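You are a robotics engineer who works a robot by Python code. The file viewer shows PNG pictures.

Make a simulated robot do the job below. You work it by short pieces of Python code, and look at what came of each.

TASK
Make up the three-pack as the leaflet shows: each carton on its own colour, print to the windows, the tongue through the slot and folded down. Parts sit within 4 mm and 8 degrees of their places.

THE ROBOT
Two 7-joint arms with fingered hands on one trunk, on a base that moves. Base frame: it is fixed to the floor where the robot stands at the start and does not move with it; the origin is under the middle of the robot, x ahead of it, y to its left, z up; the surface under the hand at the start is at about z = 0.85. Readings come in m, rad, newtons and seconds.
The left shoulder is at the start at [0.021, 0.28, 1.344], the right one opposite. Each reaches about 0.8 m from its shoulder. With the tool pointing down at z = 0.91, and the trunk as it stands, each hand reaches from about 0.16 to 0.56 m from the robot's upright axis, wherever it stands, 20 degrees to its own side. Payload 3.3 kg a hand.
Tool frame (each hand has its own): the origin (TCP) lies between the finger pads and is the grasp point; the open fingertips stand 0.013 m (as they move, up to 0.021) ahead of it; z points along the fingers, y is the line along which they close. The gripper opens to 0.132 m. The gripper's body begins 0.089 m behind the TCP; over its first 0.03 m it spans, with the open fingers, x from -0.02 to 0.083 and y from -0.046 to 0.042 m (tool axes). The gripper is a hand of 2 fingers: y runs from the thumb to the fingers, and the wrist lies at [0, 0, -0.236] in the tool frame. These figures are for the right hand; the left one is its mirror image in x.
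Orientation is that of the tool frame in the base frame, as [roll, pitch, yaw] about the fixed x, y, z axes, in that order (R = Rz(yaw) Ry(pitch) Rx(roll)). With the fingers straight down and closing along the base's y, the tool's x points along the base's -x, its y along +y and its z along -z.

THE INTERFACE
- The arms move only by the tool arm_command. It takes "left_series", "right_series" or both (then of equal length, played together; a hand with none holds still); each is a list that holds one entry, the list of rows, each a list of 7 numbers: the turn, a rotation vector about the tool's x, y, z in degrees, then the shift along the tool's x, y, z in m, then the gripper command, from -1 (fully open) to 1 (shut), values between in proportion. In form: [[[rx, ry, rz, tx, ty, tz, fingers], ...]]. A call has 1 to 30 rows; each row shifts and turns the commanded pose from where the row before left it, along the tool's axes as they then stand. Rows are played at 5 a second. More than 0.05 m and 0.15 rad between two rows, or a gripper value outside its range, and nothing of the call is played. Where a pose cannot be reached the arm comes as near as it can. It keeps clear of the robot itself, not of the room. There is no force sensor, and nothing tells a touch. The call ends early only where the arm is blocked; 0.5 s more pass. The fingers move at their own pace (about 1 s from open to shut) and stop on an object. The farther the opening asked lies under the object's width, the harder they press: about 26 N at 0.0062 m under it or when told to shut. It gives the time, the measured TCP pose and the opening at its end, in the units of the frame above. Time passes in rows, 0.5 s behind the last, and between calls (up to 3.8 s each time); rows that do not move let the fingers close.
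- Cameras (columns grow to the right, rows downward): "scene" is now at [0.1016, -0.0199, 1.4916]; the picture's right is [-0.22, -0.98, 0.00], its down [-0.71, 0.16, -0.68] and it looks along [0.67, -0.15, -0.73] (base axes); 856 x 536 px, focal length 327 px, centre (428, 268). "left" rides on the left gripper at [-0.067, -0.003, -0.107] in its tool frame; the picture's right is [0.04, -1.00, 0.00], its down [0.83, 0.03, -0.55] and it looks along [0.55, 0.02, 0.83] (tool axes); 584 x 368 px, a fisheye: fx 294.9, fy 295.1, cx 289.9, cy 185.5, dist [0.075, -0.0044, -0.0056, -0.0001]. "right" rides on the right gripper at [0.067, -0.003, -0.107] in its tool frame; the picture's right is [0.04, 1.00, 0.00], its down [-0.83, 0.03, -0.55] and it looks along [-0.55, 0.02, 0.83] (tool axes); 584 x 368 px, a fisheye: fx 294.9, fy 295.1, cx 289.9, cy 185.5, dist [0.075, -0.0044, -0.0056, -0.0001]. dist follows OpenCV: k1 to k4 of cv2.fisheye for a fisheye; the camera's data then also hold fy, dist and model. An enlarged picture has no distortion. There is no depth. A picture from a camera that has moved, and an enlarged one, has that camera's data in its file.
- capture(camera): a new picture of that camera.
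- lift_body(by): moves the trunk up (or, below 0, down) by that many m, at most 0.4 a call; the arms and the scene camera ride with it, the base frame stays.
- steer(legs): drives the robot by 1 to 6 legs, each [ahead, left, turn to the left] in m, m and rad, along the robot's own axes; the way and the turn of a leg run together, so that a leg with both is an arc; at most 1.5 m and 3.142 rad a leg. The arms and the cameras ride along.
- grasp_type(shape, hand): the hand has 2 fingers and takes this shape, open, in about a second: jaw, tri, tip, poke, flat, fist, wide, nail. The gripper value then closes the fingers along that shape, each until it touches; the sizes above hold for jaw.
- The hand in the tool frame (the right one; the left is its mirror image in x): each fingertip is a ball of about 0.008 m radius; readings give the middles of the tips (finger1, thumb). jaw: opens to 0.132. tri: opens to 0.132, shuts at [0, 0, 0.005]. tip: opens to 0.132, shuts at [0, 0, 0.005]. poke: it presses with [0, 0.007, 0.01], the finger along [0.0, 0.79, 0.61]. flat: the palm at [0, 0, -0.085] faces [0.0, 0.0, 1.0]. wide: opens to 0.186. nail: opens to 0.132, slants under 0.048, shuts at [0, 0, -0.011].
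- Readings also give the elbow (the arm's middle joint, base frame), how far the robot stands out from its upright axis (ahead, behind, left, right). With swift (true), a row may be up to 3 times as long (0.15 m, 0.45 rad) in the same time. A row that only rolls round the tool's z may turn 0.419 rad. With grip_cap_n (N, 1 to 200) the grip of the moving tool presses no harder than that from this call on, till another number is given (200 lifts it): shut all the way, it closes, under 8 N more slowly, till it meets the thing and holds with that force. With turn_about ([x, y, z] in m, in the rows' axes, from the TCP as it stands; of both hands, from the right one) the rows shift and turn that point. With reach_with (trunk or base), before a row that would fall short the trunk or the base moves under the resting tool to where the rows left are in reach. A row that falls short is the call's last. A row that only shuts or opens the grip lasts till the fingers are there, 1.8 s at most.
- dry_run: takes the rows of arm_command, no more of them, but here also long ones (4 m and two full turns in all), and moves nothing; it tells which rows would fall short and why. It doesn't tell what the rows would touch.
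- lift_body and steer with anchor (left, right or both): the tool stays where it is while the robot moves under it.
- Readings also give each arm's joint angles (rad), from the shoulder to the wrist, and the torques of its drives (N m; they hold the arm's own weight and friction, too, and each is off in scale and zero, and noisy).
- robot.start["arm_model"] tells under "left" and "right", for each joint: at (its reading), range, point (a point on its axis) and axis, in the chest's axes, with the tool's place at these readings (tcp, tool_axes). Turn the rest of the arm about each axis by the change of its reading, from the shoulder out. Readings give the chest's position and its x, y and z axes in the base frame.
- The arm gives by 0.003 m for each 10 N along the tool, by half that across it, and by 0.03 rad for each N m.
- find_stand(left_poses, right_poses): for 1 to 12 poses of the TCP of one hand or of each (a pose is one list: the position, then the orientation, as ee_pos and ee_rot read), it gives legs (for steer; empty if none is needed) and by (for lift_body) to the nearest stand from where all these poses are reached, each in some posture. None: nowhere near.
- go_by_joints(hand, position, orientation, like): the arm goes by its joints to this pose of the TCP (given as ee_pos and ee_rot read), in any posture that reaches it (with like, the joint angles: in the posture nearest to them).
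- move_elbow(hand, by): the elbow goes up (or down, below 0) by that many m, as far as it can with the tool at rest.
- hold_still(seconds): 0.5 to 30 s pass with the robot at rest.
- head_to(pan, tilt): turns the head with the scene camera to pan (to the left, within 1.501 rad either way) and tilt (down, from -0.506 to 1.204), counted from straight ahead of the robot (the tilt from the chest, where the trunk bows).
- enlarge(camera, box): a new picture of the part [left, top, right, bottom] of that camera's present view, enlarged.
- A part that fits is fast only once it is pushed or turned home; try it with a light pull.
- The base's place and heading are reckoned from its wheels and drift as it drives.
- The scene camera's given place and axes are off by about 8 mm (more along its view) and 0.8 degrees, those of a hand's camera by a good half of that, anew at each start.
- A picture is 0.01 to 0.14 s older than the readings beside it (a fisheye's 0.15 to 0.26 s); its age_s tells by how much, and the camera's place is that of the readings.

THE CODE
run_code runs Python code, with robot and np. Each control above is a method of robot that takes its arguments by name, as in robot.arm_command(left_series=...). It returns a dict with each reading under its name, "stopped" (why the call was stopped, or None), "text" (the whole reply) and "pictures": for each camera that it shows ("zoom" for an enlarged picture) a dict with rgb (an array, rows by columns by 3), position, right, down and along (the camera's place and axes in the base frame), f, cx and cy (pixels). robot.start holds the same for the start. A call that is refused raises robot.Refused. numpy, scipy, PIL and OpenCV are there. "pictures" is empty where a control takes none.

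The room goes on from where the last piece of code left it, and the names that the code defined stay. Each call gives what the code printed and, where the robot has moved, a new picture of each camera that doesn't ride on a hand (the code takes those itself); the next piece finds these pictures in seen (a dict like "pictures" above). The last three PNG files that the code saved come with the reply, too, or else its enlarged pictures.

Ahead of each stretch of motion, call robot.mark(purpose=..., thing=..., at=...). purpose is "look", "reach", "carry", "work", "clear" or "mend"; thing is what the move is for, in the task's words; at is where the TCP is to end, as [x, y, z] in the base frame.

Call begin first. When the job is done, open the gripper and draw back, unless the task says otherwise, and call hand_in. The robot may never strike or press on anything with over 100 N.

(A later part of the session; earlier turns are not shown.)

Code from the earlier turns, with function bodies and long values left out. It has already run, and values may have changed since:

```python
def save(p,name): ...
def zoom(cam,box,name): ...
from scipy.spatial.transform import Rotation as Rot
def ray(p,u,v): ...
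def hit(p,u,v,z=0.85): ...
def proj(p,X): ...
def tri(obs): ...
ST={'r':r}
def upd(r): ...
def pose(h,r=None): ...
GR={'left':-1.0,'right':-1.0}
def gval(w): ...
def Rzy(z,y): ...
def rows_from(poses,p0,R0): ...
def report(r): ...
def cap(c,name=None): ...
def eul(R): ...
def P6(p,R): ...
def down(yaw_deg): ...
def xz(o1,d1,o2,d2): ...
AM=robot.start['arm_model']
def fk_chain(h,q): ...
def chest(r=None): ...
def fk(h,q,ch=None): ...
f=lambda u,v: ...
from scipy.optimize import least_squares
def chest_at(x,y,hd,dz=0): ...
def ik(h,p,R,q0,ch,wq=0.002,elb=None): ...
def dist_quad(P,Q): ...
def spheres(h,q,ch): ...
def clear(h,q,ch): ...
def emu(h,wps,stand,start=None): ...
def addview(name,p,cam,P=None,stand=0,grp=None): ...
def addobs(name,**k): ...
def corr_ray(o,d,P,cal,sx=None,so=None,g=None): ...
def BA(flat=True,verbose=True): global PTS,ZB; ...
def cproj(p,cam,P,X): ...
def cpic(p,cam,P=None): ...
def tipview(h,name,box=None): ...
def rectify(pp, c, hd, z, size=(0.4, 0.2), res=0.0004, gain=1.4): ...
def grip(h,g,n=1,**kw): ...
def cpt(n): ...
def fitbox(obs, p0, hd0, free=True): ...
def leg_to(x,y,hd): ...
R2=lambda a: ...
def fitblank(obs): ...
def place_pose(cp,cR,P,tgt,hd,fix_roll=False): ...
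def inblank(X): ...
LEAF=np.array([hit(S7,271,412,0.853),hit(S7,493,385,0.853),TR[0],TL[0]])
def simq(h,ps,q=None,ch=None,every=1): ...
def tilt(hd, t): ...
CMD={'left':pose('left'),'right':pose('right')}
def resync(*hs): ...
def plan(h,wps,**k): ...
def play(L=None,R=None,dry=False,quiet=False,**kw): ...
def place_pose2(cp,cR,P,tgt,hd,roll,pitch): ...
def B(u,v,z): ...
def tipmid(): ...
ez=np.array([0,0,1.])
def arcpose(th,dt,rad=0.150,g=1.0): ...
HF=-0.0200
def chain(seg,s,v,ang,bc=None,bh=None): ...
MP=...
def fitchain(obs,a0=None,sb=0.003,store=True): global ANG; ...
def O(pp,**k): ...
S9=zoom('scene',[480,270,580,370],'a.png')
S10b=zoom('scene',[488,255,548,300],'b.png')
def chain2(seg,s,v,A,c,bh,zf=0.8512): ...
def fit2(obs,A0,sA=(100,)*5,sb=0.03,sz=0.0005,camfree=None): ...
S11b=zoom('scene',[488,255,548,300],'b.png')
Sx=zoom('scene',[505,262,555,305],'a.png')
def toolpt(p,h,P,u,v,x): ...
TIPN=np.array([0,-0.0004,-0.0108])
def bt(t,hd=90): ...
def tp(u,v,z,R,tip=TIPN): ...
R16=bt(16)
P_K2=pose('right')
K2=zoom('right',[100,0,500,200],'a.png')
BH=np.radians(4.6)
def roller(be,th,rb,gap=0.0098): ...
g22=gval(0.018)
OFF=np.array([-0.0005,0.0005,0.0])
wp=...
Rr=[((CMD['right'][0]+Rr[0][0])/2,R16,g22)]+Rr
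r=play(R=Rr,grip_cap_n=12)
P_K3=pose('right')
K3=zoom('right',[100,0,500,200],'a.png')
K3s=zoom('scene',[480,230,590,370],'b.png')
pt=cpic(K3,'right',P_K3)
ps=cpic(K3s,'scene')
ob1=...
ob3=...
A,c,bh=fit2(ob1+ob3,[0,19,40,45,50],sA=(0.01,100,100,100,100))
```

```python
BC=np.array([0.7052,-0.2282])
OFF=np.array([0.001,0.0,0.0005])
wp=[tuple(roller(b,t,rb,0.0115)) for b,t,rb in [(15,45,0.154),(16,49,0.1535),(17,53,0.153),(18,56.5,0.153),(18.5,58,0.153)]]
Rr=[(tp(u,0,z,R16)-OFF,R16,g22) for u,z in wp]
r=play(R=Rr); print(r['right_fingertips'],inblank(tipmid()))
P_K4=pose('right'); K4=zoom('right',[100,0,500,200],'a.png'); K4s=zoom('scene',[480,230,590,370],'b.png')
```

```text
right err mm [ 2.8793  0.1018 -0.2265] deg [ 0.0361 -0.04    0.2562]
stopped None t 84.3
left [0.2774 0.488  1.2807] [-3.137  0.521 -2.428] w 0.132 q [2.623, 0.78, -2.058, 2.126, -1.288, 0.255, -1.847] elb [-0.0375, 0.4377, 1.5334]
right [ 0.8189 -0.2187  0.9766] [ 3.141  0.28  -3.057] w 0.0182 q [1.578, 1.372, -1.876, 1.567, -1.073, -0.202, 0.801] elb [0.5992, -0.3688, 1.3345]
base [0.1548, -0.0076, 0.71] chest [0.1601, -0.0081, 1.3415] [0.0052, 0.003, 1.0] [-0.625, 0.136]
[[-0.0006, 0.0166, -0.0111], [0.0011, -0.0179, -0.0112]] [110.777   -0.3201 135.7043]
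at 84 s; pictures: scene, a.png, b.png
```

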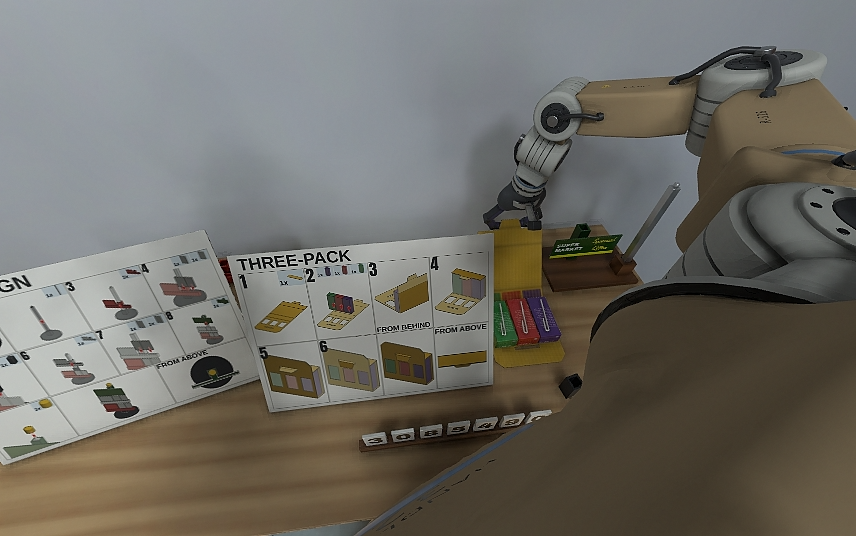

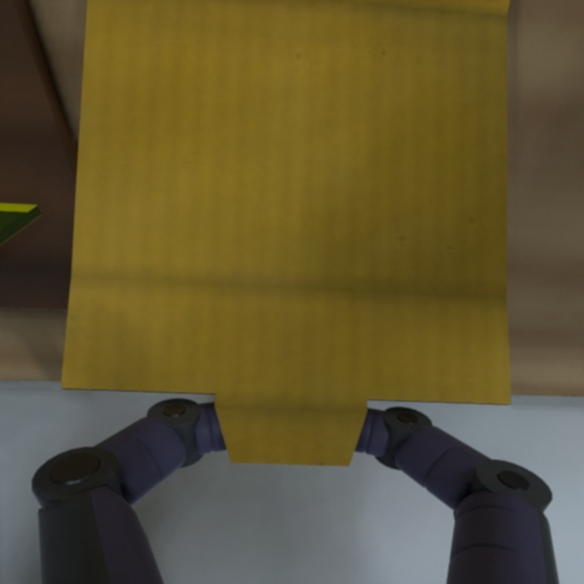

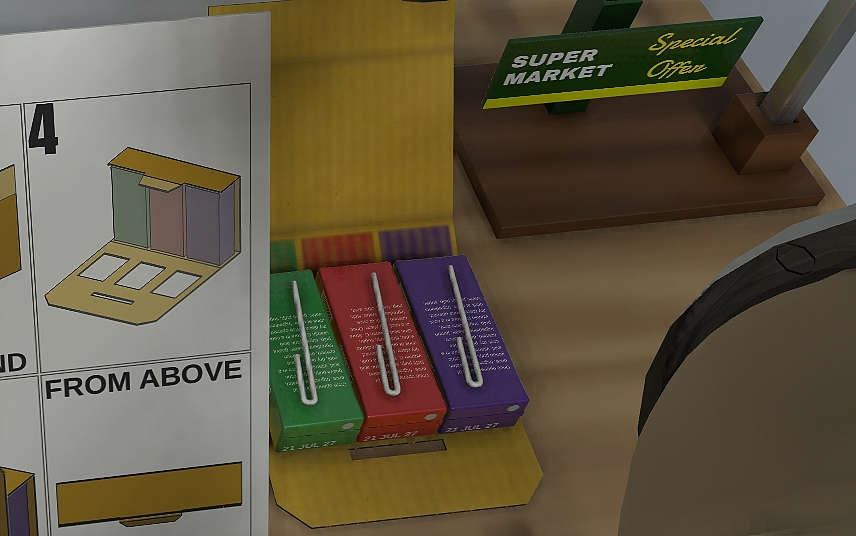

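```python
pt=cpic(K4,'right',P_K4); ps=cpic(K4s,'scene')
ob1=O(ps,FLf=(313,528),FRf=(526,505),FRs=(543,475),sfL=(350,449),sfR=(443,440),snR=(447,451),pfR=(448,225),pfL=(379,232),rfR_=(372,232),rfL_=(300,238),crR=(453,49),topL=(209,7))
ob3=O(pt,topR=(62,388),topL=(511,405),crR=(72,278),crL=(505,298),trR=(215,393),trL=(367,400),tongR=(231,462),tongL=(349,465),hbL=(507,13))
A,c,bh=fit2(ob1+ob3,[0,19,58,58,58],sA=(0.01,100,100,100,100))
for n in ('tongL','topL','crL','hbL'): print(n,inblank(chain2(*MP[n],A,c,bh)))
```

```text
front,base,back,lid,tongue [ 0.  37.8 51.6 56.5 49.5] +- [0.  0.8 0.1 0.4 2.3] centre [ 0.7033 -0.2275] 4.62 zf 0.8498 rms 1.38
tongL [109.3696  20.2785 154.4902]
topL [ 95.4276  75.1736 137.2352]
crL [ 74.4456  75.1663 105.5531]
hbL [10.1358 75.1438 24.4575]
at 84 s; pictures: none, as the robot has not moved
```

```python
K4b=zoom('right',[150,0,450,40],'a.png')
K4c=zoom('scene',[520,275,555,300],'b.png')
```

```text
at 84 s; pictures: a.png, b.png
```

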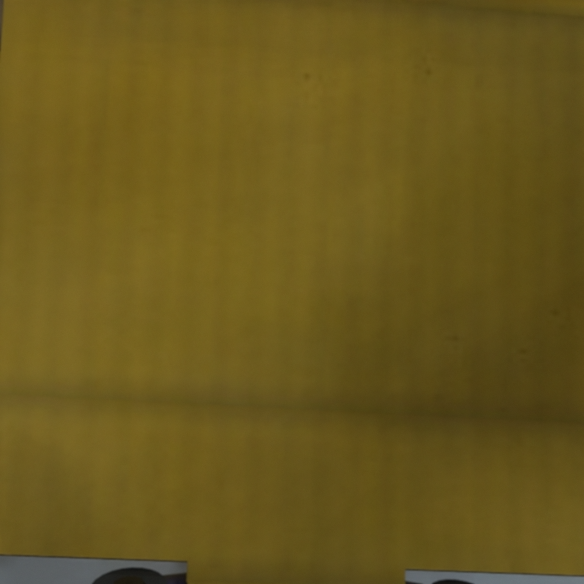

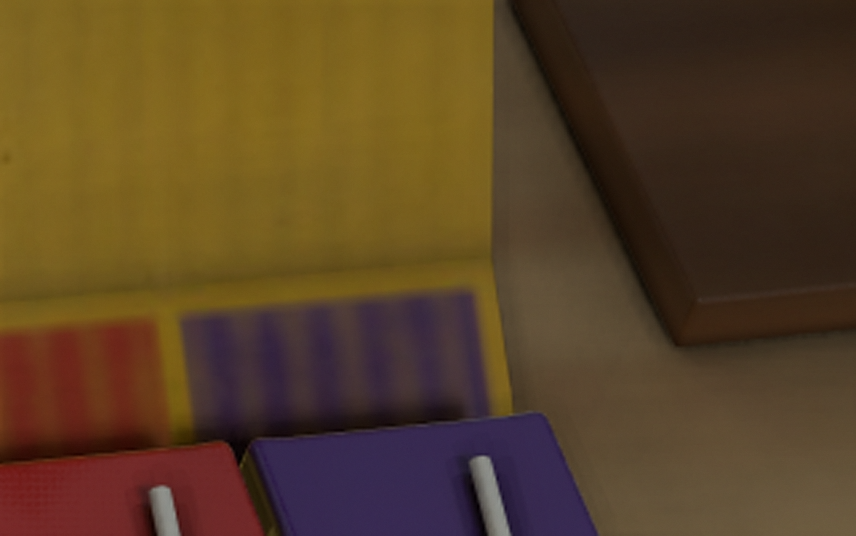

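```python
def edge_angle(pp,a,b,bh=None):
    bh=BH if bh is None else bh
    _,d1=ray(pp,*a); _,d2=ray(pp,*b); n=np.cross(d1,d2); ev=np.array([-np.sin(bh),np.cos(bh),0]); eu=np.array([np.cos(bh),np.sin(bh),0])
    t=np.cross(n,ev); ang=np.degrees(np.arctan2(t[2],t@eu)); return (ang+45)%180-45
pc=cpic(K4c,'scene'); print('now base',edge_angle(pc,(492,257),(512,412)),'back',edge_angle(pc,(492,257),(495,0)))
pc=cpic(S10b,'scene'); print('state1 base',edge_angle(pc,(680,352),(702,456)),'back',edge_angle(pc,(680,352),(658,0)))
pc=cpic(S11b,'scene'); print('state2 base',edge_angle(pc,(690,388),(715,495)),'back',edge_angle(pc,(690,388),(654,30)))
pc=cpic(Sx,'scene'); print('rest base',edge_angle(pc,(529,338),(567,432)),'back',edge_angle(pc,(529,338),(446,85)))
pc=cpic(S9,'scene'); print('flat front',edge_angle(pc,(599,395),(490,140)))
print('hand cam back',edge_angle(pt,(72,278),(86,0)),edge_angle(pt,(505,298),(507,13)),'lid',edge_angle(pt,(62,388),(72,278)),edge_angle(pt,(511,405),(505,298)))
```

```text
now base 35.34878664219633 back 54.18848887923397
state1 base 24.095891671562896 back 44.50027000982348
state2 base 21.25495097007213 back 39.21783894632688
rest base 1.931874730314746 back 9.640072119905739
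flat front -0.083237748434982
hand cam back 51.63295732647654 51.92075280070236 lid 55.393485905775776 56.55211589344077
at 84 s; pictures: none, as the robot has not moved
```

```python
up=[(40,55,0.147),(44,59,0.148),(47,62,0.149)]
dn=[(45,60,0.150),(40,54,0.151),(34,47,0.152),(28,40,0.153),(22,33,0.153),(17,27,0.153),(14,23,0.153)]
wp=[tuple(roller(b,t,rb,0.0075)) for b,t,rb in up]; print(np.array(wp),inblank(tipmid()))
Rr=[(tp(u,0,z,R16)-OFF,R16,g22) for u,z in wp]
r=play(R=Rr); print(inblank(tipmid()))
P_K5=pose('right'); K5=zoom('right',[100,0,500,200],'a.png'); K5c=zoom('scene',[520,275,555,300],'b.png')
wp=[tuple(roller(b,t,rb,0.009)) for b,t,rb in dn]
Rr=[(tp(u,0,z,R16)-OFF,R16,g22) for u,z in wp]
r=play(R=Rr); print(inblank(tipmid()))
P_K6=pose('right'); K6=zoom('right',[100,0,500,200],'c.png')
```

```text
[[0.1015 0.9933]
 [0.0918 1.0023]
 [0.0842 1.0089]] [110.777   -0.3201 135.7043]
right err mm [2.5417 1.4103 0.1236] deg [0.0862 0.0216 0.2146]
stopped None t 85.4
left [0.2775 0.488  1.2807] [-3.137  0.521 -2.428] w 0.132 q [2.623, 0.78, -2.059, 2.126, -1.286, 0.255, -1.847] elb [-0.0375, 0.4377, 1.5334]
right [ 0.7936 -0.2194  0.9981] [ 3.14   0.279 -3.058] w 0.0179 q [1.627, 1.449, -1.834, 1.724, -1.182, -0.244, 0.874] elb [0.5901, -0.3822, 1.3372]
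base [0.1548, -0.0076, 0.71] chest [0.16, -0.0081, 1.3415] [0.0052, 0.0029, 1.0] [-0.625, 0.136]
[ 86.3201   1.7563 157.2842]
right err mm [ 2.3411 -0.1621  0.3865] deg [0.0169 0.1884 0.428 ]
stopped None t 87.4
left [0.2772 0.4879 1.2808] [-3.137  0.521 -2.428] w 0.132 q [2.625, 0.782, -2.058, 2.129, -1.288, 0.257, -1.845] elb [-0.0421, 0.4389, 1.5296]
right [ 0.8726 -0.2146  0.902 ] [ 3.141  0.276 -3.054] w 0.018 q [1.325, 1.107, -1.901, 1.052, -0.803, -0.005, 0.654] elb [0.6284, -0.3021, 1.2945]
base [0.1548, -0.0076, 0.71] chest [0.1603, -0.0078, 1.3415] [0.0054, 0.0032, 1.0] [-0.625, 0.136]
[165.4824   0.2063  61.1916]
at 87 s; pictures: scene, a.png, b.png, c.png
```

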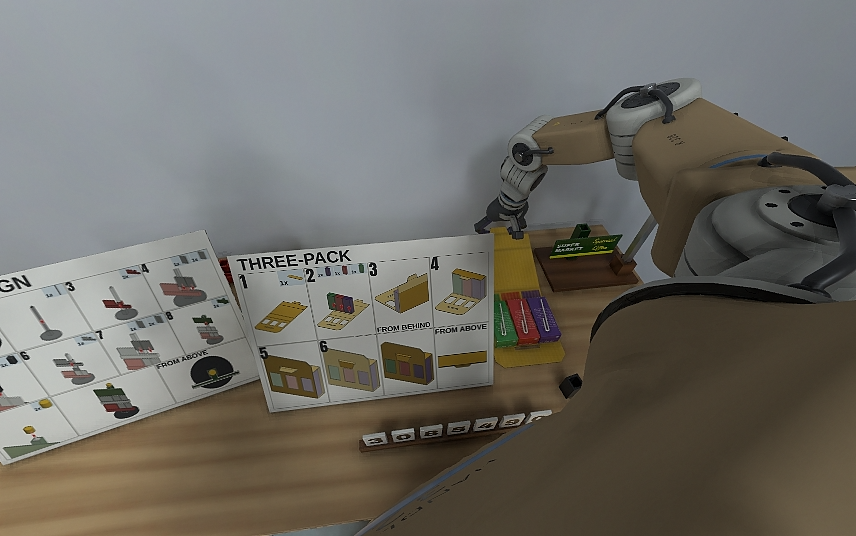

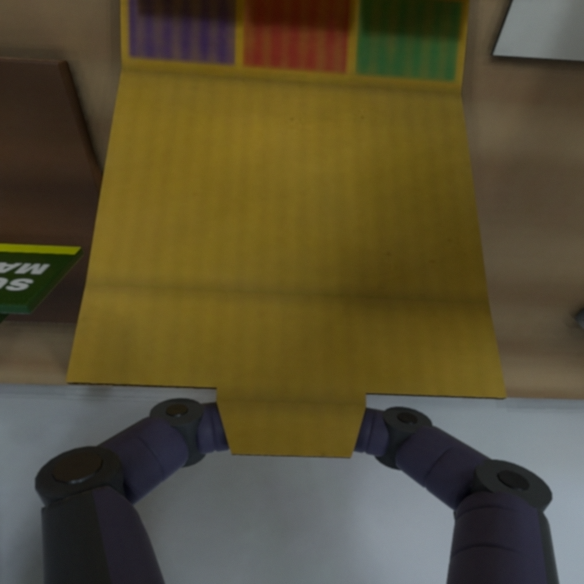

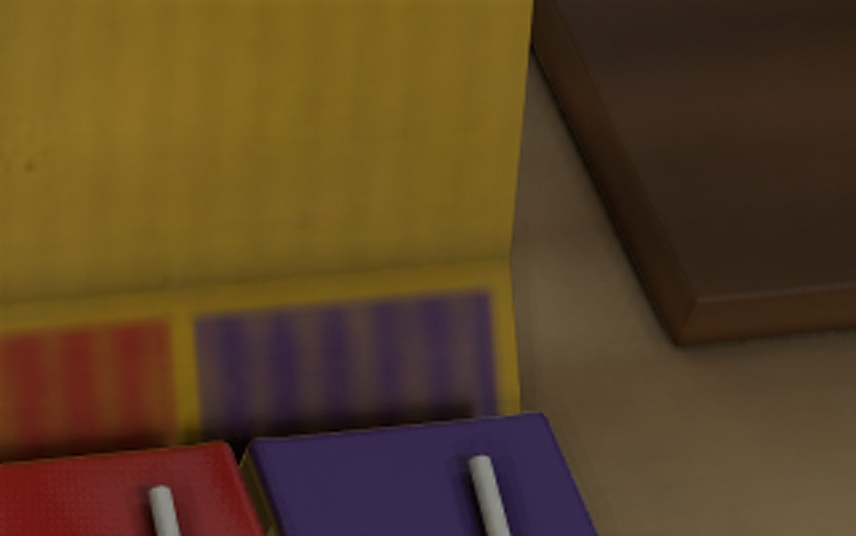

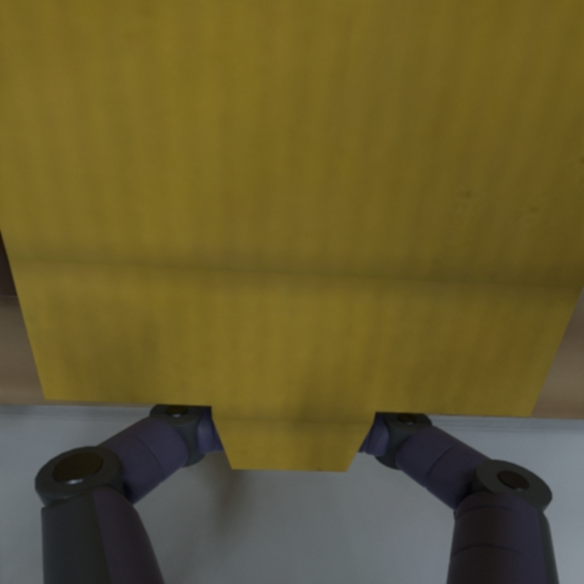

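```python
pc=cpic(K5c,'scene'); print('peak base',edge_angle(pc,(511,256),(521,412)),'back',edge_angle(pc,(511,256),(534,0)))
pt=cpic(K5,'right',P_K5)
fit2(O(pt,topR=(68,382),topL=(505,398),crR=(86,284),crL=(490,302),trR=(216,387),trL=(366,394),tongR=(232,454),tongL=(351,457),hbL=(462,91),hbR=(122,69),pfR=(130,57),pfL=(236,65),gfL=(455,80)),[0,45,62,65,65],sA=(0.01,100,100,100,100),sb=0.002)
pt=cpic(K6,'right',P_K6)
A,c,bh=fit2(O(pt,topR=(46,399),topL=(531,416),crR=(13,262),crL=(579,287),trR=(211,406),trL=(377,412),tongR=(232,469),tongL=(347,471)),[0,15,25,25,25],sA=(0.01,100,100,100,100),sb=0.001)
for n in ('tongL','topL','crL','hbL'): print(n,inblank(chain2(*MP[n],A,c,bh)))
K6c=zoom('scene',[520,275,555,300],'b.png')
```

```text
peak base 44.18105451205703 back 63.34541642880123
front,base,back,lid,tongue [ 0.  42.5 62.6 64.5 61.9] +- [0.  0.9 0.1 0.4 2.4] centre [ 0.7021 -0.2277] 4.52 zf 0.8503 rms 1.34
front,base,back,lid,tongue [ 0.  10.  25.8 26.9 24.4] +- [0.  4.8 2.  0.4 1.1] centre [ 0.7053 -0.2289] 4.69 zf 0.8512 rms 1.36
tongL [167.0177  18.964   78.3478]
topL [146.8123  73.8339  68.9821]
crL [112.9236  73.7834  51.7904]
hbL [19.776  73.6446  6.6712]
at 87 s; pictures: b.png
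```

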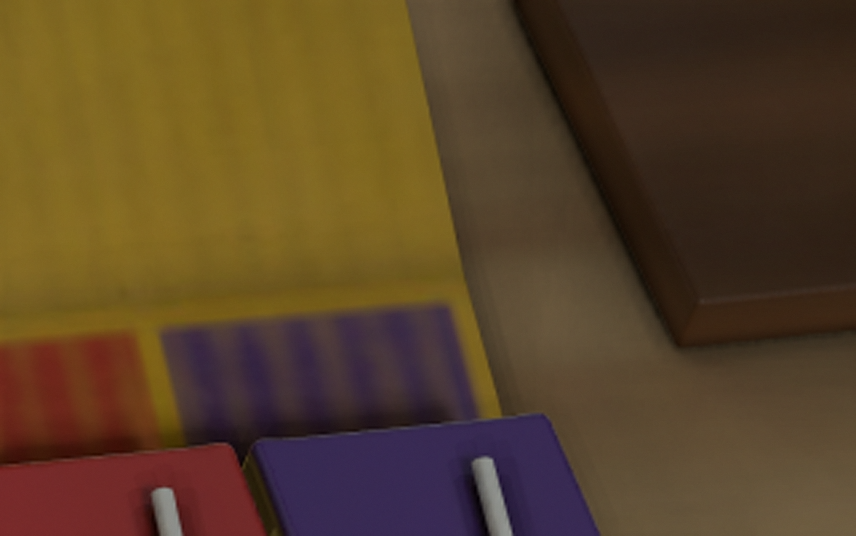

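```python
pc=cpic(K6c,'scene'); print('rest base',edge_angle(pc,(464,274),(501,415)),'back',edge_angle(pc,(464,274),(405,0)))
K6d=zoom('scene',[488,280,572,372],'a.png')
print(ST['r']['right_fingertips'])
```

```text
rest base 17.599703523265276 back 23.551234031179575
[[-0.0006, 0.0166, -0.0111], [-0.0005, -0.0164, -0.0109]]
at 87 s; pictures: a.png
```

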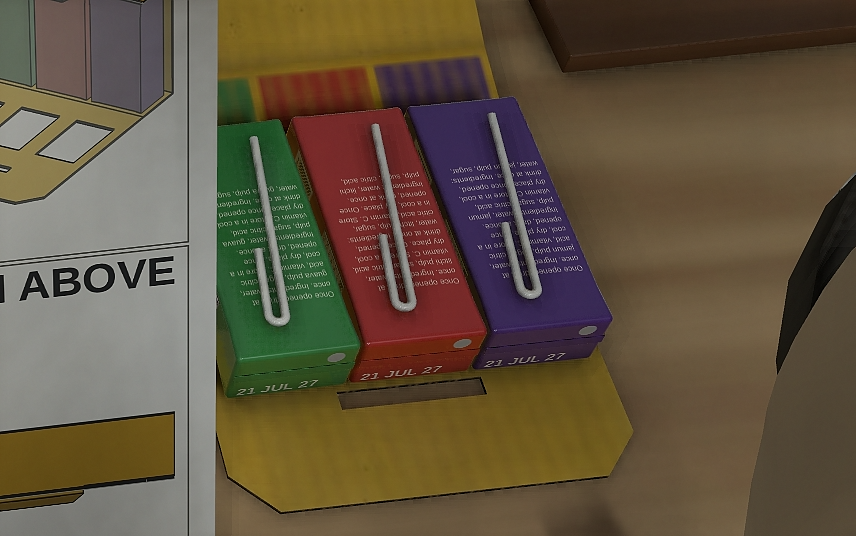

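```python
BC=np.array([0.7045,-0.2282]); BH=np.radians(4.6)
eu=np.array([np.cos(BH),np.sin(BH),0]); ev=np.array([-np.sin(BH),np.cos(BH),0])
def RA(t,yaw=0):
    # left hand, camera up, fingers forward/down
    z=Rot.from_euler('z',np.radians(yaw)).apply(eu*np.sin(np.radians(t))-ez*np.cos(np.radians(t)))
    return Rzy(z,Rot.from_euler('z',np.radians(yaw)).apply(ev))
def RB(t):
    # right hand, camera on the wall side; t>0 leans the wrist toward the robot
    return Rzy(eu*np.sin(np.radians(t))-ez*np.cos(np.radians(t)),-ev)
TIPJ=np.array([0,-0.0005,0.005])
KA={'A1':(tp(-0.004,0,0.959,RA(62),TIPJ),RA(62)),'A2':(tp(-0.0225,0,0.92,RA(62),TIPJ),RA(62)),'A2b':(tp(-0.12,0.02,0.94,RA(52,-15),TIPJ),RA(52,-15)),'A3':(tp(-0.147,0.025,0.866,RA(48,-20),TIPJ),RA(48,-20)),'A4':(tp(-0.029,0,0.975,RA(68),TIPJ),RA(68)),'A5':(tp(-0.031,0,0.942,RA(68),TIPJ),RA(68))}
KB={'B0':(tp(0.195,0,0.865,RB(30)),RB(30)),'B1':(tp(0.135,0,0.955,RB(20)),RB(20)),'B2':(tp(0.03,0,1.003,RB(0)),RB(0)),'B3':(tp(0.002,0,0.965,RB(-5)),RB(-5))}
print(robot.find_stand(left_poses=[P6(*v) for v in KA.values()],right_poses=[P6(*v) for v in KB.values()])['text'])
print(robot.find_stand(left_poses=[P6(*v) for v in KA.values()],right_poses=[P6(*v) for k,v in KB.items() if k!='B0'])['text'])
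def bodyclear(h,q,ch):
    S=spheres(h,q,ch); c,C=ch; P=(np.array([s[:3] for s in S])-c)@C; r=np.array([s[3] for s in S]); nm=[s[4] for s in S]
    dcol=np.hypot(P[:,0],P[:,1])-0.065-r
    dch=np.linalg.norm(np.maximum(np.abs(P-np.array([0,0,-0.04]))-np.array([0.11,0.19,0.14]),0),axis=1)-r
    d=np.minimum(dcol,dch); d[[i for i,n in enumerate(nm) if n=='upper']]=1; return round(d.min(),3)
qL0=np.array([1.0,0.3,-1.2,1.7,-0.6,0.0,-1.5]); qR0=np.array([1.3,0.9,-2.0,1.0,-0.8,0.1,-2.3])
def test_stand(x,y,hd,dz,show=True):
    ch=chest_at(x,y,np.radians(hd),dz); worst=0
    for h,K,q0 in (('left',KA,qL0),('right',KB,qR0)):
        q=q0.copy()
        for n,(p,R) in K.items():
            q,e=ik(h,p,R,q,ch); worst=max(worst,e)
            if show: print(' ',n,q.round(2),round(e,4),clear(h,q,ch),'body',bodyclear(h,q,ch),fk(h,q,ch)[2][3].round(2))
    return worst
for st in [(0.19,-0.15,10,-0.1),(0.18,-0.2,20,-0.1),(0.19,-0.1,5,-0.12)]:
    print(st); test_stand(*st)
```

```text
legs: None
by: None
legs: None
by: None
(0.19, -0.15, 10, -0.1)
  A1 [ 1.08 -0.38 -1.65  1.12 -0.13 -1.38 -2.98] 0.0218 (np.float64(0.025), 'hand') body 0.074 [0.41 0.04 1.12]
  A2 [ 1.03 -0.38 -1.77  1.11 -0.02 -1.37 -2.98] 0.0235 (np.float64(0.023), 'hand') body 0.065 [0.4  0.04 1.1 ]
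  A2b [ 0.88 -0.21 -1.48  1.63 -0.48 -1.56 -2.98] 0.0 (np.float64(0.064), 'hand') body 0.024 [0.39 0.08 1.07]
  A3 [ 0.88 -0.15 -1.68  1.59 -0.41 -1.39 -2.91] 0.0 (np.float64(0.044), 'hand') body 0.022 [0.39 0.1  1.06]
  A4 [ 1.12 -0.38 -1.79  1.24  0.01 -1.5  -2.98] 0.0197 (np.float64(0.037), 'hand') body 0.07 [0.41 0.04 1.12]
  A5 [ 1.08 -0.38 -1.88  1.19  0.09 -1.45 -2.98] 0.0242 (np.float64(0.027), 'hand') body 0.071 [0.41 0.04 1.11]
  B0 [ 1.37 -0.16 -2.55  0.24 -0.56  0.34 -2.06] 0.0367 (np.float64(0.045), 'fore') body 0.122 [ 0.52 -0.31  1.16]
  B1 [ 1.62 -0.19 -2.55  0.35 -0.85  0.63 -2.1 ] 0.0054 (np.float64(0.064), 'fore') body 0.129 [ 0.52 -0.3   1.23]
  B2 [ 1.84 -0.16 -2.49  0.62 -1.15  0.92 -2.19] 0.0 (np.float64(0.07), 'hand') body 0.127 [ 0.52 -0.31  1.3 ]
  B3 [ 1.78 -0.12 -2.41  0.7  -1.17  0.86 -2.18] 0.0 (np.float64(0.061), 'hand') body 0.133 [ 0.53 -0.32  1.28]
(0.18, -0.2, 20, -0.1)
  A1 [ 1.12 -0.38 -1.68  1.14 -0.17 -1.22 -2.98] 0.0249 (np.float64(0.023), 'hand') body 0.078 [0.37 0.02 1.13]
  A2 [ 1.06 -0.38 -1.8   1.12 -0.07 -1.22 -2.98] 0.0246 (np.float64(0.023), 'hand') body 0.069 [0.36 0.02 1.11]
  A2b [ 0.92 -0.18 -1.47  1.64 -0.58 -1.39 -2.98] 0.0 (np.float64(0.064), 'hand') body 0.035 [0.34 0.07 1.08]
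  A3 [ 0.95 -0.12 -1.71  1.6  -0.43 -1.22 -2.95] 0.0 (np.float64(0.044), 'hand') body 0.035 [0.34 0.09 1.07]
  A4 [ 1.15 -0.38 -1.81  1.25 -0.03 -1.35 -2.98] 0.0183 (np.float64(0.039), 'hand') body 0.069 [0.37 0.03 1.13]
  A5 [ 1.11 -0.38 -1.9   1.2   0.05 -1.3  -2.98] 0.023 (np.float64(0.03), 'hand') body 0.07 [0.36 0.02 1.12]
  B0 [ 1.37 -0.08 -2.55  0.25 -0.62  0.34 -1.98] 0.0215 (np.float64(0.049), 'fore') body 0.131 [ 0.54 -0.32  1.16]
  B1 [ 1.7  -0.01 -2.4   0.6  -0.93  0.44 -2.03] 0.0 (np.float64(0.078), 'wrist') body 0.147 [ 0.56 -0.34  1.26]
  B2 [ 1.89  0.05 -2.31  0.85 -1.21  0.7  -2.06] 0.0 (np.float64(0.07), 'hand') body 0.145 [ 0.56 -0.35  1.32]
  B3 [ 1.82  0.08 -2.26  0.92 -1.2   0.67 -2.02] 0.0 (np.float64(0.061), 'hand') body 0.152 [ 0.56 -0.36  1.3 ]
(0.19, -0.1, 5, -0.12)
  A1 [ 1.1  -0.38 -1.59  1.14 -0.15 -1.43 -2.98] 0.0401 (np.float64(0.006), 'hand') body 0.077 [0.43 0.07 1.11]
  A2 [ 1.04 -0.38 -1.69  1.13 -0.05 -1.43 -2.98] 0.0416 (np.float64(0.005), 'hand') body 0.068 [0.42 0.07 1.09]
  A2b [ 0.88 -0.33 -1.43  1.51 -0.48 -1.63 -2.98] 0.0 (np.float64(0.064), 'hand') body 0.024 [0.4  0.08 1.06]
  A3 [ 0.85 -0.26 -1.59  1.49 -0.44 -1.48 -2.92] 0.0 (np.float64(0.044), 'hand') body 0.015 [0.4  0.1  1.04]
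  A4 [ 1.13 -0.38 -1.71  1.25 -0.03 -1.55 -2.98] 0.0392 (np.float64(0.02), 'hand') body 0.077 [0.43 0.07 1.11]
  A5 [ 1.1  -0.38 -1.79  1.2   0.04 -1.5  -2.98] 0.0427 (np.float64(0.011), 'hand') body 0.074 [0.42 0.07 1.1 ]
  B0 [ 1.4  -0.16 -2.55  0.24 -0.54  0.38 -2.12] 0.0381 (np.float64(0.037), 'fore') body 0.124 [ 0.5  -0.29  1.15]
  B1 [ 1.65 -0.18 -2.55  0.35 -0.83  0.67 -2.18] 0.0094 (np.float64(0.059), 'fore') body 0.13 [ 0.51 -0.28  1.22]
  B2 [ 1.87 -0.17 -2.55  0.59 -1.14  0.99 -2.29] 0.0042 (np.float64(0.069), 'hand') body 0.125 [ 0.51 -0.29  1.29]
  B3 [ 1.81 -0.17 -2.54  0.62 -1.15  1.   -2.28] 0.0 (np.float64(0.061), 'hand') body 0.128 [ 0.51 -0.29  1.27]
at 87 s; pictures: scene
```

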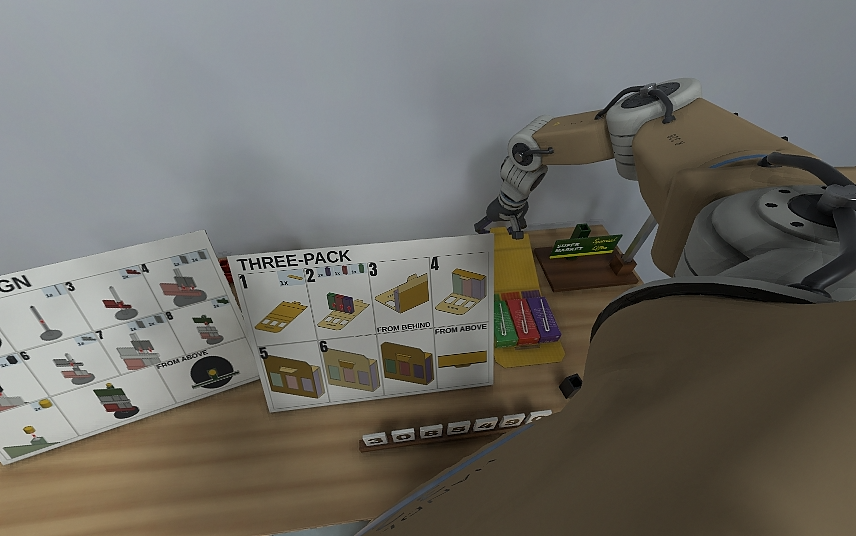

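```python
import time
def handS(h,p,R,wide=0.046):
    sx=1 if h=='right' else -1
    L_=[((0,0,0.003),0.016),((0,wide*0.6,-0.02),0.012),((0,-wide*0.6,-0.02),0.012),((0,wide-0.008,-0.045),0.013),((0,-wide+0.008,-0.045),0.013),((0,0.022,-0.1),0.026),((0,-0.022,-0.1),0.026),((0,0,-0.14),0.04),((sx*0.068,0,-0.108),0.024),((-sx*0.03,0,-0.125),0.018),((0,0,-0.185),0.045)]
    return np.array([[*(p+R@np.array(c)),r] for c,r in L_])
def allS(h,q,ch,wide=0.046):
    p,R,pts,ax=fk(h,q,ch); S=[]
    for t in np.linspace(0,1,4): S.append([*(pts[2]+(pts[3]-pts[2])*t),0.065])
    for s_ in (-1,1): S.append([*(pts[3]+ax[3]*0.035*s_),0.055])
    for t in np.linspace(0.25,1,4): S.append([*(pts[3]+(pts[4]-pts[3])*t),0.048])
    for s_ in (-1,1): S.append([*(pts[4]+ax[4]*0.022*s_),0.046]); S.append([*(pts[5]+ax[5]*0.02*s_),0.043])
    return np.vstack([S,handS(h,p,R,wide)]),p,R
def d_body(S,ch):
    c,C=ch; P=(S[6:,:3]-c)@C; r=S[6:,3]
    return np.minimum(np.hypot(P[:,0],P[:,1])-0.065-r,np.linalg.norm(np.maximum(np.abs(P-np.array([0,0,-0.04]))-np.array([0.10,0.17,0.13]),0),axis=1)-r)
def d_env(S):
    dl=dist_quad(S[:,:3],LEAF)-S[:,3]
    dp=np.hypot(np.hypot(S[:,0]-0.78,S[:,1]+0.51),np.maximum(S[:,2]-1.125,0))-0.012-S[:,3]
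    return np.minimum(dl,dp)
def d_pair(S1,S2): return (np.linalg.norm(S1[:,None,:3]-S2[None,:,:3],axis=2)-S1[:,None,3]-S2[None,:,3])
def solveA(tip,ch,SBs,q0,tlo=50,thi=85,margin=0.025,cons=None):
    lo,hi=np.array(AM['left']['range']).T; lo=lo+0.08; hi=hi-0.08; lo[3]=0.35
    def f(q):
        S,p,R=allS('left',q,ch); t=np.degrees(np.arccos(-R[2,2]))
        e=[*(p+R@TIPJ-tip),0.002*max(0,tlo-t),0.002*max(0,t-thi)]
        e+=list(np.minimum(d_env(S)-margin,0))+list(np.minimum(d_body(S,ch)-0.02,0))+list(np.minimum(S[15:,2]-S[15:,3]-0.90,0)*(tip[2]>0.9))
        for SB in SBs: e+=list(np.minimum(d_pair(S[:-11].copy(),SB).min(1)-margin,0))+list(np.minimum(d_pair(S[-8:],SB).min(1)-margin,0))
        if cons: e+=cons(p,R)
        return np.concatenate([e,0.0005*(q-q0)])
    s=least_squares(f,np.clip(q0,lo+0.01,hi-0.01),bounds=(lo,hi),xtol=1e-4,ftol=1e-4,max_nfev=40); return s.x,np.linalg.norm(s.fun[:-7])
def desc(h,q,ch):
    p,R,_,_=fk(h,q,ch); z=R[:,2]; cam=R[:,0]*(1 if h=='right' else -1)
    return 'tilt %.0f yaw %.0f cam(u,v,z) %s'%(np.degrees(np.arccos(-z[2])),np.degrees(np.arctan2(z@ev,z@eu)),np.array([cam@eu,cam@ev,cam[2]]).round(2))
t0=time.time()
for st in [(0.2,-0.2,15,-0.15),(0.195,-0.22,22,-0.12),(0.185,-0.2,28,-0.12),(0.2,-0.14,12,-0.15)]:
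    ch=chest_at(st[0],st[1],np.radians(st[2]),st[3]); print(st)
    q=qR0.copy(); SBs=[]
    for n,(p,R) in KB.items():
        q,e=ik('right',p,R,q,ch); S=allS('right',q,ch,0.06)[0]; print('  ',n,q.round(2),round(e,4),d_env(S).min().round(3))
        if n!='B3': SBs.append(S)
    for j7 in (-2.6,-1.2,0.3,1.8):
        q0=qL0.copy(); q0[6]=j7; qa,e=solveA(B(-0.004,0.0,0.959),ch,SBs,q0); print('   A1',qa.round(2),round(e,4),desc('left',qa,ch))
print(time.time()-t0)
```

```text
(0.2, -0.2, 15, -0.15)
   B0 [ 1.47 -0.18 -2.55  0.27 -0.7   0.39 -2.  ] 0.0171 0.051
   B1 [ 1.76 -0.17 -2.44  0.46 -1.01  0.59 -2.1 ] 0.0 0.061
   B2 [ 1.96 -0.15 -2.41  0.68 -1.28  0.93 -2.16] 0.0 0.078
   B3 [ 1.9  -0.08 -2.29  0.8  -1.3   0.82 -2.11] 0.0 0.067
   A1 [ 0.92 -0.21 -1.4   1.46  0.26 -1.26 -0.86] 0.0 tilt 61 yaw -15 cam(u,v,z) [-0.41  0.29 -0.86]
   A1 [ 1.09 -0.17 -1.59  1.48  0.07 -1.26 -0.46] 0.0 tilt 66 yaw -14 cam(u,v,z) [-0.34  0.31 -0.89]
   A1 [ 1.1  -0.18 -1.41  1.46 -0.38 -1.24  0.68] 0.0 tilt 60 yaw -16 cam(u,v,z) [-0.54 -0.5  -0.67]
   A1 [ 1.22 -0.22 -1.71  1.44 -0.12 -1.31  2.16] 0.0 tilt 68 yaw -11 cam(u,v,z) [-0.01 -0.91  0.41]
(0.195, -0.22, 22, -0.12)
   B0 [ 1.42 -0.1  -2.55  0.26 -0.7   0.36 -1.96] 0.0067 0.053
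   B1 [ 1.8   0.06 -2.35  0.82 -0.96  0.35 -1.93] 0.0001 0.08
   B2 [ 1.97  0.09 -2.27  1.01 -1.21  0.68 -1.94] 0.0 0.078
   B3 [ 1.9   0.13 -2.23  1.08 -1.2   0.65 -1.89] 0.0 0.067
   A1 [ 0.86 -0.26 -1.5   1.31  0.34 -1.03 -0.94] 0.0 tilt 65 yaw -14 cam(u,v,z) [-0.34  0.31 -0.89]
   A1 [ 0.97 -0.25 -1.53  1.32  0.1  -1.09 -0.39] 0.0 tilt 63 yaw -14 cam(u,v,z) [-0.45  0.07 -0.89]
   A1 [ 1.03 -0.25 -1.43  1.31 -0.24 -1.07  0.41] 0.0 tilt 58 yaw -16 cam(u,v,z) [-0.57 -0.44 -0.69]
   A1 [ 0.97 -0.24 -1.6   1.32  0.26 -1.05  0.47] 0.0 tilt 66 yaw -14 cam(u,v,z) [-0.42 -0.74 -0.52]
(0.185, -0.2, 28, -0.12)
   B0 [ 1.48  0.27 -2.03  0.66 -0.86 -0.1  -2.22] 0.0 0.068
   B1 [ 1.73  0.4  -1.92  1.02 -1.22 -0.02 -2.09] 0.0 0.102
   B2 [ 1.91  0.4  -1.97  1.18 -1.45  0.39 -1.99] 0.0 0.078
   B3 [ 1.83  0.43 -1.95  1.25 -1.42  0.39 -1.94] 0.0 0.067
   A1 [ 1.14 -0.32 -1.72  1.21 -0.04 -0.76 -2.92] 0.0225 tilt 67 yaw -25 cam(u,v,z) [0.48 0.19 0.86]
   A1 [ 0.96 -0.32 -1.63  1.19  0.17 -0.76  0.14] 0.0174 tilt 71 yaw -23 cam(u,v,z) [-0.48 -0.45 -0.76]
   A1 [ 0.97 -0.32 -1.63  1.19  0.17 -0.76  0.16] 0.0174 tilt 70 yaw -23 cam(u,v,z) [-0.48 -0.46 -0.75]
   A1 [ 0.97 -0.32 -1.63  1.19  0.17 -0.76  0.16] 0.0174 tilt 70 yaw -23 cam(u,v,z) [-0.48 -0.46 -0.75]
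(0.2, -0.14, 12, -0.15)
   B0 [ 1.47 -0.13 -2.55  0.27 -0.67  0.43 -2.08] 0.0082 0.047
   B1 [ 1.83 -0.01 -2.37  0.72 -0.95  0.47 -2.09] 0.0 0.069
   B2 [ 2.02 -0.   -2.37  0.89 -1.22  0.83 -2.15] 0.0 0.078
   B3 [ 1.96  0.04 -2.3   1.   -1.22  0.78 -2.09] 0.0 0.067
   A1 [ 1.17 -0.32 -1.82  1.3   0.22 -1.25 -2.92] 0.0048 tilt 72 yaw -16 cam(u,v,z) [0.38 0.24 0.89]
   A1 [ 1.11 -0.32 -1.63  1.3   0.06 -1.26 -0.38] 0.0011 tilt 66 yaw -15 cam(u,v,z) [-0.33  0.3  -0.9 ]
   A1 [ 1.11 -0.32 -1.59  1.3   0.   -1.27  0.41] 0.0001 tilt 65 yaw -15 cam(u,v,z) [-0.49 -0.42 -0.76]
   A1 [ 1.13 -0.32 -1.6   1.3  -0.05 -1.27  0.78] 0.0001 tilt 65 yaw -15 cam(u,v,z) [-0.46 -0.67 -0.59]
3.056100368499756
at 87 s; pictures: none, as the robot has not moved
```

```python
def ikm(h,p,R,q0,ch,m=0.06,e4=0.45):
    lo,hi=np.array(AM[h]['range']).T; lo=lo+m; hi=hi-m; lo[3]=e4; q0=np.clip(q0,lo+0.001,hi-0.001)
    def f(q):
        pp,RR,pts,_=fk(h,q,ch); return np.array([*(pp-p),*(0.3*Rot.from_matrix(RR@R.T).as_rotvec()),*(0.001*(q-q0))])
    s=least_squares(f,q0,bounds=(lo,hi),xtol=1e-5,ftol=1e-5,max_nfev=40); return s.x,np.linalg.norm(s.fun[:6])
BCs=BC.copy(); t0=time.time(); out=[]
for shift in (0,-0.025):
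  BC=BCs+eu[:2]*shift
  KB={'B0':(tp(0.178,0,0.863,RB(30)),RB(30)),'B1':(tp(0.135,0,0.955,RB(20)),RB(20)),'B2':(tp(0.03,0,1.003,RB(3)),RB(3))}
  for y in (-0.16,-0.2,-0.24,-0.28):
    for hd in (15,20,25,30,35):
      for dz in (-0.12,-0.18):
        rel=np.radians(hd-5); x=0.309-0.09*y-(0.077*(np.cos(rel)+np.sin(rel))+0.02)-0.015
        ch=chest_at(x,y,np.radians(hd),dz); q=qR0.copy(); SBs=[]; eb=[]
        for n,(p,R) in KB.items():
            q,e=ikm('right',p,R,q,ch); SBs.append(allS('right',q,ch,0.06)[0]); eb.append(e)
        if max(eb)>0.012: continue
        q0=qL0.copy(); q0[6]=-0.3; qa,e=solveA(B(-0.004,0.0,0.959),ch,SBs,q0)
        out.append((round(max(eb)+e,4),shift,round(x,3),y,hd,dz,np.round(eb,4),round(e,4),qa.round(2),desc('left',qa,ch)))
BC=BCs
for o in sorted(out,key=lambda o:(o[1],o[0])):
    if o[0]<0.006: print(*o)
print(time.time()-t0)
```

```text
0.0 -0.025 0.199 -0.16 15 -0.12 [0. 0. 0.] 0.0 [ 1.05 -0.32 -1.52  1.34 -0.25 -1.29 -0.27] tilt 58 yaw -14 cam(u,v,z) [-0.43  0.36 -0.83]
0.0 -0.025 0.198 -0.2 20 -0.12 [0. 0. 0.] 0.0 [ 0.84 -0.23 -1.44  1.45  0.24 -1.15  1.52] tilt 61 yaw -18 cam(u,v,z) [ 0.05 -0.84  0.54]
0.0 -0.025 0.198 -0.2 20 -0.18 [0. 0. 0.] 0.0 [ 0.96 -0.21 -1.4   1.57  0.07 -1.24  0.53] tilt 64 yaw -18 cam(u,v,z) [-0.47 -0.78 -0.42]
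0.0 -0.025 0.201 -0.24 20 -0.12 [0. 0. 0.] 0.0 [ 0.99 -0.08 -1.52  1.58 -0.04 -1.18  1.73] tilt 61 yaw -17 cam(u,v,z) [-0.05 -0.92  0.4 ]
0.0 -0.025 0.201 -0.24 20 -0.18 [0. 0. 0.] 0.0 [ 0.99 -0.1  -1.36  1.68 -0.13 -1.29  1.7 ] tilt 63 yaw -16 cam(u,v,z) [-0.04 -0.9   0.43]
0.0 -0.025 0.197 -0.24 25 -0.12 [0. 0. 0.] 0.0 [ 0.95 -0.22 -1.45  1.44 -0.1  -1.16  0.01] tilt 59 yaw -14 cam(u,v,z) [-0.55 -0.24 -0.8 ]
0.0 -0.025 0.197 -0.24 25 -0.18 [0. 0. 0.] 0.0 [ 1.02 -0.21 -1.23  1.54 -0.5  -1.18  0.95] tilt 60 yaw -18 cam(u,v,z) [-0.49 -0.8  -0.36]
0.0 -0.025 0.193 -0.24 30 -0.12 [0. 0. 0.] 0.0 [ 1.13 -0.3  -1.66  1.35 -0.18 -1.04 -2.73] tilt 63 yaw -13 cam(u,v,z) [0.5  0.33 0.8 ]
0.0 -0.025 0.193 -0.24 30 -0.18 [0. 0. 0.] 0.0 [ 0.85 -0.26 -1.33  1.5   0.09 -1.04  0.31] tilt 67 yaw -18 cam(u,v,z) [-0.45 -0.78 -0.43]
0.0 -0.025 0.19 -0.24 35 -0.18 [0. 0. 0.] 0.0 [ 0.9  -0.31 -1.49  1.4   0.21 -0.88  0.32] tilt 73 yaw -17 cam(u,v,z) [-0.4  -0.78 -0.47]
0.0 -0.025 0.201 -0.28 25 -0.12 [0. 0. 0.] 0.0 [ 1.07 -0.09 -1.54  1.56 -0.19 -1.15 -0.41] tilt 61 yaw -13 cam(u,v,z) [-0.39  0.38 -0.84]
0.0 -0.025 0.201 -0.28 25 -0.18 [0. 0. 0.] 0.0 [ 1.08 -0.1  -1.33  1.66 -0.47 -1.22 -0.29] tilt 62 yaw -14 cam(u,v,z) [-0.38  0.34 -0.86]
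0.0 -0.025 0.197 -0.28 30 -0.12 [0. 0. 0.] 0.0 [ 1.05 -0.16 -1.52  1.46 -0.21 -1.03 -0.44] tilt 61 yaw -14 cam(u,v,z) [-0.4   0.34 -0.85]
0.0 -0.025 0.197 -0.28 30 -0.18 [0. 0. 0.] 0.0 [ 1.01 -0.16 -1.36  1.58 -0.19 -1.13  0.17] tilt 65 yaw -14 cam(u,v,z) [-0.48 -0.41 -0.78]
0.0 -0.025 0.194 -0.28 35 -0.12 [0. 0. 0.] 0.0 [ 1.16 -0.26 -1.78  1.37  0.   -0.95 -2.75] tilt 67 yaw -12 cam(u,v,z) [0.43 0.38 0.82]
0.0 -0.025 0.194 -0.28 35 -0.18 [0. 0. 0.] 0.0 [ 1.31 -0.26 -1.63  1.47 -0.35 -0.99 -2.53] tilt 66 yaw -13 cam(u,v,z) [0.45 0.35 0.82]
0.0001 -0.025 0.199 -0.16 15 -0.18 [0. 0. 0.] 0.0 [ 0.99 -0.27 -1.42  1.51  0.09 -1.32  0.58] tilt 63 yaw -19 cam(u,v,z) [-0.48 -0.77 -0.42]
0.0001 -0.025 0.203 -0.2 15 -0.12 [0. 0. 0.] 0.0001 [ 0.9  -0.16 -1.39  1.54 -0.01 -1.3   0.41] tilt 57 yaw -17 cam(u,v,z) [-0.56 -0.63 -0.54]
0.0001 -0.025 0.203 -0.2 15 -0.18 [0. 0. 0.] 0.0 [ 0.97 -0.14 -1.36  1.66 -0.04 -1.35  0.64] tilt 62 yaw -19 cam(u,v,z) [-0.49 -0.77 -0.41]
0.0001 -0.025 0.206 -0.24 15 -0.18 [0.0001 0.     0.    ] 0.0 [ 1.03 -0.05 -1.34  1.76 -0.33 -1.42  0.49] tilt 63 yaw -15 cam(u,v,z) [-0.51 -0.46 -0.73]
0.0001 -0.025 0.19 -0.24 35 -0.12 [0. 0. 0.] 0.0 [ 0.76 -0.32 -1.47  1.27  0.24 -0.76  0.22] tilt 70 yaw -18 cam(u,v,z) [-0.42 -0.78 -0.45]
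0.0001 -0.025 0.205 -0.28 20 -0.18 [0.0001 0.     0.    ] 0.0 [ 1.07 -0.02 -1.31  1.76 -0.55 -1.31 -0.18] tilt 63 yaw -14 cam(u,v,z) [-0.38  0.34 -0.86]
0.0005 -0.025 0.193 -0.2 25 -0.18 [0. 0. 0.] 0.0005 [ 1.12 -0.32 -1.64  1.43  0.08 -1.21 -0.5 ] tilt 69 yaw -13 cam(u,v,z) [-0.28  0.31 -0.91]
0.002 -0.025 0.194 -0.16 20 -0.18 [0. 0. 0.] 0.002 [ 1.11 -0.32 -1.59  1.42  0.04 -1.21  2.1 ] tilt 68 yaw -18 cam(u,v,z) [ 0.03 -0.75  0.66]
0.0022 -0.025 0.193 -0.2 25 -0.12 [0. 0. 0.] 0.0022 [ 1.05 -0.32 -1.68  1.33  0.04 -1.1  -2.92] tilt 65 yaw -15 cam(u,v,z) [0.48 0.31 0.82]
0.0 0 0.199 -0.16 15 -0.18 [0. 0. 0.] 0.0 [ 1.1  -0.32 -1.47  1.36 -0.07 -1.29  0.18] tilt 64 yaw -14 cam(u,v,z) [-0.48 -0.28 -0.83]
0.0 0 0.198 -0.2 20 -0.18 [0. 0. 0.] 0.0 [ 1.06 -0.26 -1.39  1.42 -0.12 -1.21  0.25] tilt 64 yaw -15 cam(u,v,z) [-0.5  -0.42 -0.76]
0.0 0 0.197 -0.24 25 -0.18 [0. 0. 0.] 0.0 [ 1.18 -0.22 -1.44  1.44 -0.39 -1.09  0.59] tilt 64 yaw -15 cam(u,v,z) [-0.5  -0.44 -0.74]
0.0 0 0.197 -0.28 30 -0.18 [0. 0. 0.] 0.0 [ 1.01 -0.2  -1.34  1.46 -0.14 -1.04 -0.07] tilt 65 yaw -14 cam(u,v,z) [-0.46 -0.25 -0.85]
0.0 0 0.194 -0.28 35 -0.12 [0. 0. 0.] 0.0 [ 1.08 -0.3  -1.55  1.22 -0.16 -0.83 -0.44] tilt 63 yaw -14 cam(u,v,z) [-0.39  0.3  -0.87]
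0.0 0 0.194 -0.28 35 -0.18 [0. 0. 0.] 0.0 [ 1.4  -0.31 -1.7   1.33 -0.35 -0.86 -2.51] tilt 66 yaw -14 cam(u,v,z) [0.45 0.26 0.86]
0.0001 0 0.198 -0.2 20 -0.12 [0. 0. 0.] 0.0 [ 0.98 -0.29 -1.43  1.29 -0.1  -1.14  0.03] tilt 59 yaw -15 cam(u,v,z) [-0.56 -0.22 -0.8 ]
0.0001 0 0.197 -0.24 25 -0.12 [0. 0. 0.] 0.0 [ 0.93 -0.24 -1.39  1.34 -0.06 -1.04  0.08] tilt 60 yaw -15 cam(u,v,z) [-0.55 -0.4  -0.73]
0.0001 0 0.193 -0.24 30 -0.18 [0. 0. 0.] 0.0 [ 1.31 -0.32 -1.68  1.34 -0.25 -1.   -2.63] tilt 68 yaw -14 cam(u,v,z) [0.42 0.26 0.87]
0.0001 0 0.201 -0.28 25 -0.18 [0.0001 0.     0.    ] 0.0 [ 1.1  -0.11 -1.37  1.56 -0.31 -1.13 -0.29] tilt 64 yaw -14 cam(u,v,z) [-0.39  0.22 -0.89]
0.0001 0 0.197 -0.28 30 -0.12 [0. 0. 0.] 0.0 [ 0.94 -0.19 -1.45  1.35  0.   -0.91  0.05] tilt 64 yaw -15 cam(u,v,z) [-0.5  -0.41 -0.76]
0.0002 0 0.199 -0.16 15 -0.12 [0.0001 0.     0.    ] 0.0001 [ 1.06 -0.32 -1.6   1.25 -0.01 -1.19 -0.36] tilt 62 yaw -14 cam(u,v,z) [-0.39  0.3  -0.87]
0.0003 0 0.201 -0.24 20 -0.18 [0.0002 0.     0.    ] 0.0 [ 1.13 -0.16 -1.32  1.52 -0.53 -1.22 -0.15] tilt 61 yaw -15 cam(u,v,z) [-0.41  0.29 -0.86]
0.0005 0 0.193 -0.24 30 -0.12 [0. 0. 0.] 0.0005 [ 1.12 -0.32 -1.73  1.23  0.01 -0.92 -2.92] tilt 67 yaw -14 cam(u,v,z) [0.44 0.25 0.86]
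0.0017 0 0.203 -0.2 15 -0.18 [0.0017 0.     0.    ] 0.0 [ 1.08 -0.19 -1.41  1.52 -0.14 -1.33  0.06] tilt 64 yaw -14 cam(u,v,z) [-0.48 -0.16 -0.86]
0.0021 0 0.193 -0.2 25 -0.18 [0. 0. 0.] 0.0021 [ 1.13 -0.32 -1.61  1.34  0.08 -1.08  0.28] tilt 70 yaw -15 cam(u,v,z) [-0.42 -0.44 -0.8 ]
23.94709539413452
at 87 s; pictures: none, as the robot has not moved
```

```python
robot.mark(purpose='mend',thing='fallen red carton',at=list(map(float,B(-0.005,-0.045,0.96))))
Rr=plan('right',[(tp(0.186,0,0.915,R16),R16),(tp(0.185,0,0.95,R16),R16),(B(0.11,-0.02,0.985),bt(8)),(B(0.0,-0.045,0.965),bt(0))],v=0.028,w=0.1)
print(np.array([inblank(p+R@TIPN) for p,R,_ in Rr]).round(0)); d=play(R=Rr,dry=True)
r=play(R=Rr)
r=upd(robot.grasp_type(shape='jaw',hand='right')); GR['right']=-1.0
M1=cap('right','a.png')
```

```text
[[181.   0.  62.]
 [186.   0.  80.]
 [183.  -1. 106.]
 [164.  -6. 125.]
 [135. -13. 139.]
 [107. -21. 144.]
 [ 82. -27. 144.]
 [ 57. -33. 142.]
 [ 30. -39. 136.]
 [ 10. -43. 129.]
 [ -0. -45. 124.]]
every row is in reach
right fingertips at the last pose, as now bent (base frame): [[0.708, -0.256, 0.976], [0.711, -0.29, 0.976]]
right err mm [-0.009 -0.545  1.2  ] deg [-0.1386 -0.1264  0.2467]
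stopped None t 90.0
left [0.2775 0.4881 1.2807] [-3.137  0.521 -2.428] w 0.132 q [2.621, 0.78, -2.059, 2.124, -1.286, 0.255, -1.848] elb [-0.0398, 0.4383, 1.5293]
right [ 0.7081 -0.2736  0.9662] [-3.139  0.002 -3.057] w 0.0178 q [1.63, 1.55, -1.932, 1.742, -1.267, -0.054, 0.812] elb [0.5681, -0.4078, 1.3367]
base [0.1548, -0.0076, 0.71] chest [0.1597, -0.0084, 1.3416] [0.0049, 0.0027, 1.0] [-0.625, 0.136]
at 91 s; pictures: scene, a.png
```

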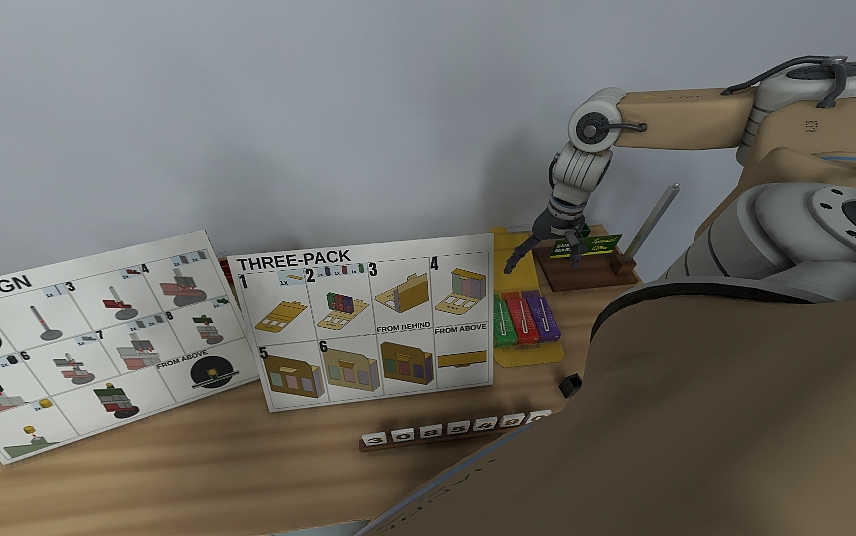

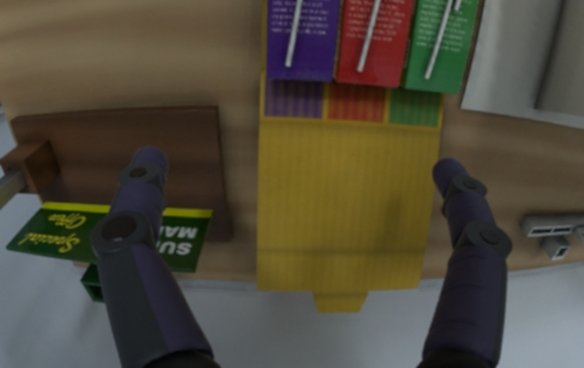

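```python
Lc=cap('left','a.png'); Lz=zoom('left',[440,200,584,368],'b.png')
Ms=zoom('scene',[230,440,520,536],'c.png')
```

```text
at 91 s; pictures: a.png, b.png, c.png
```

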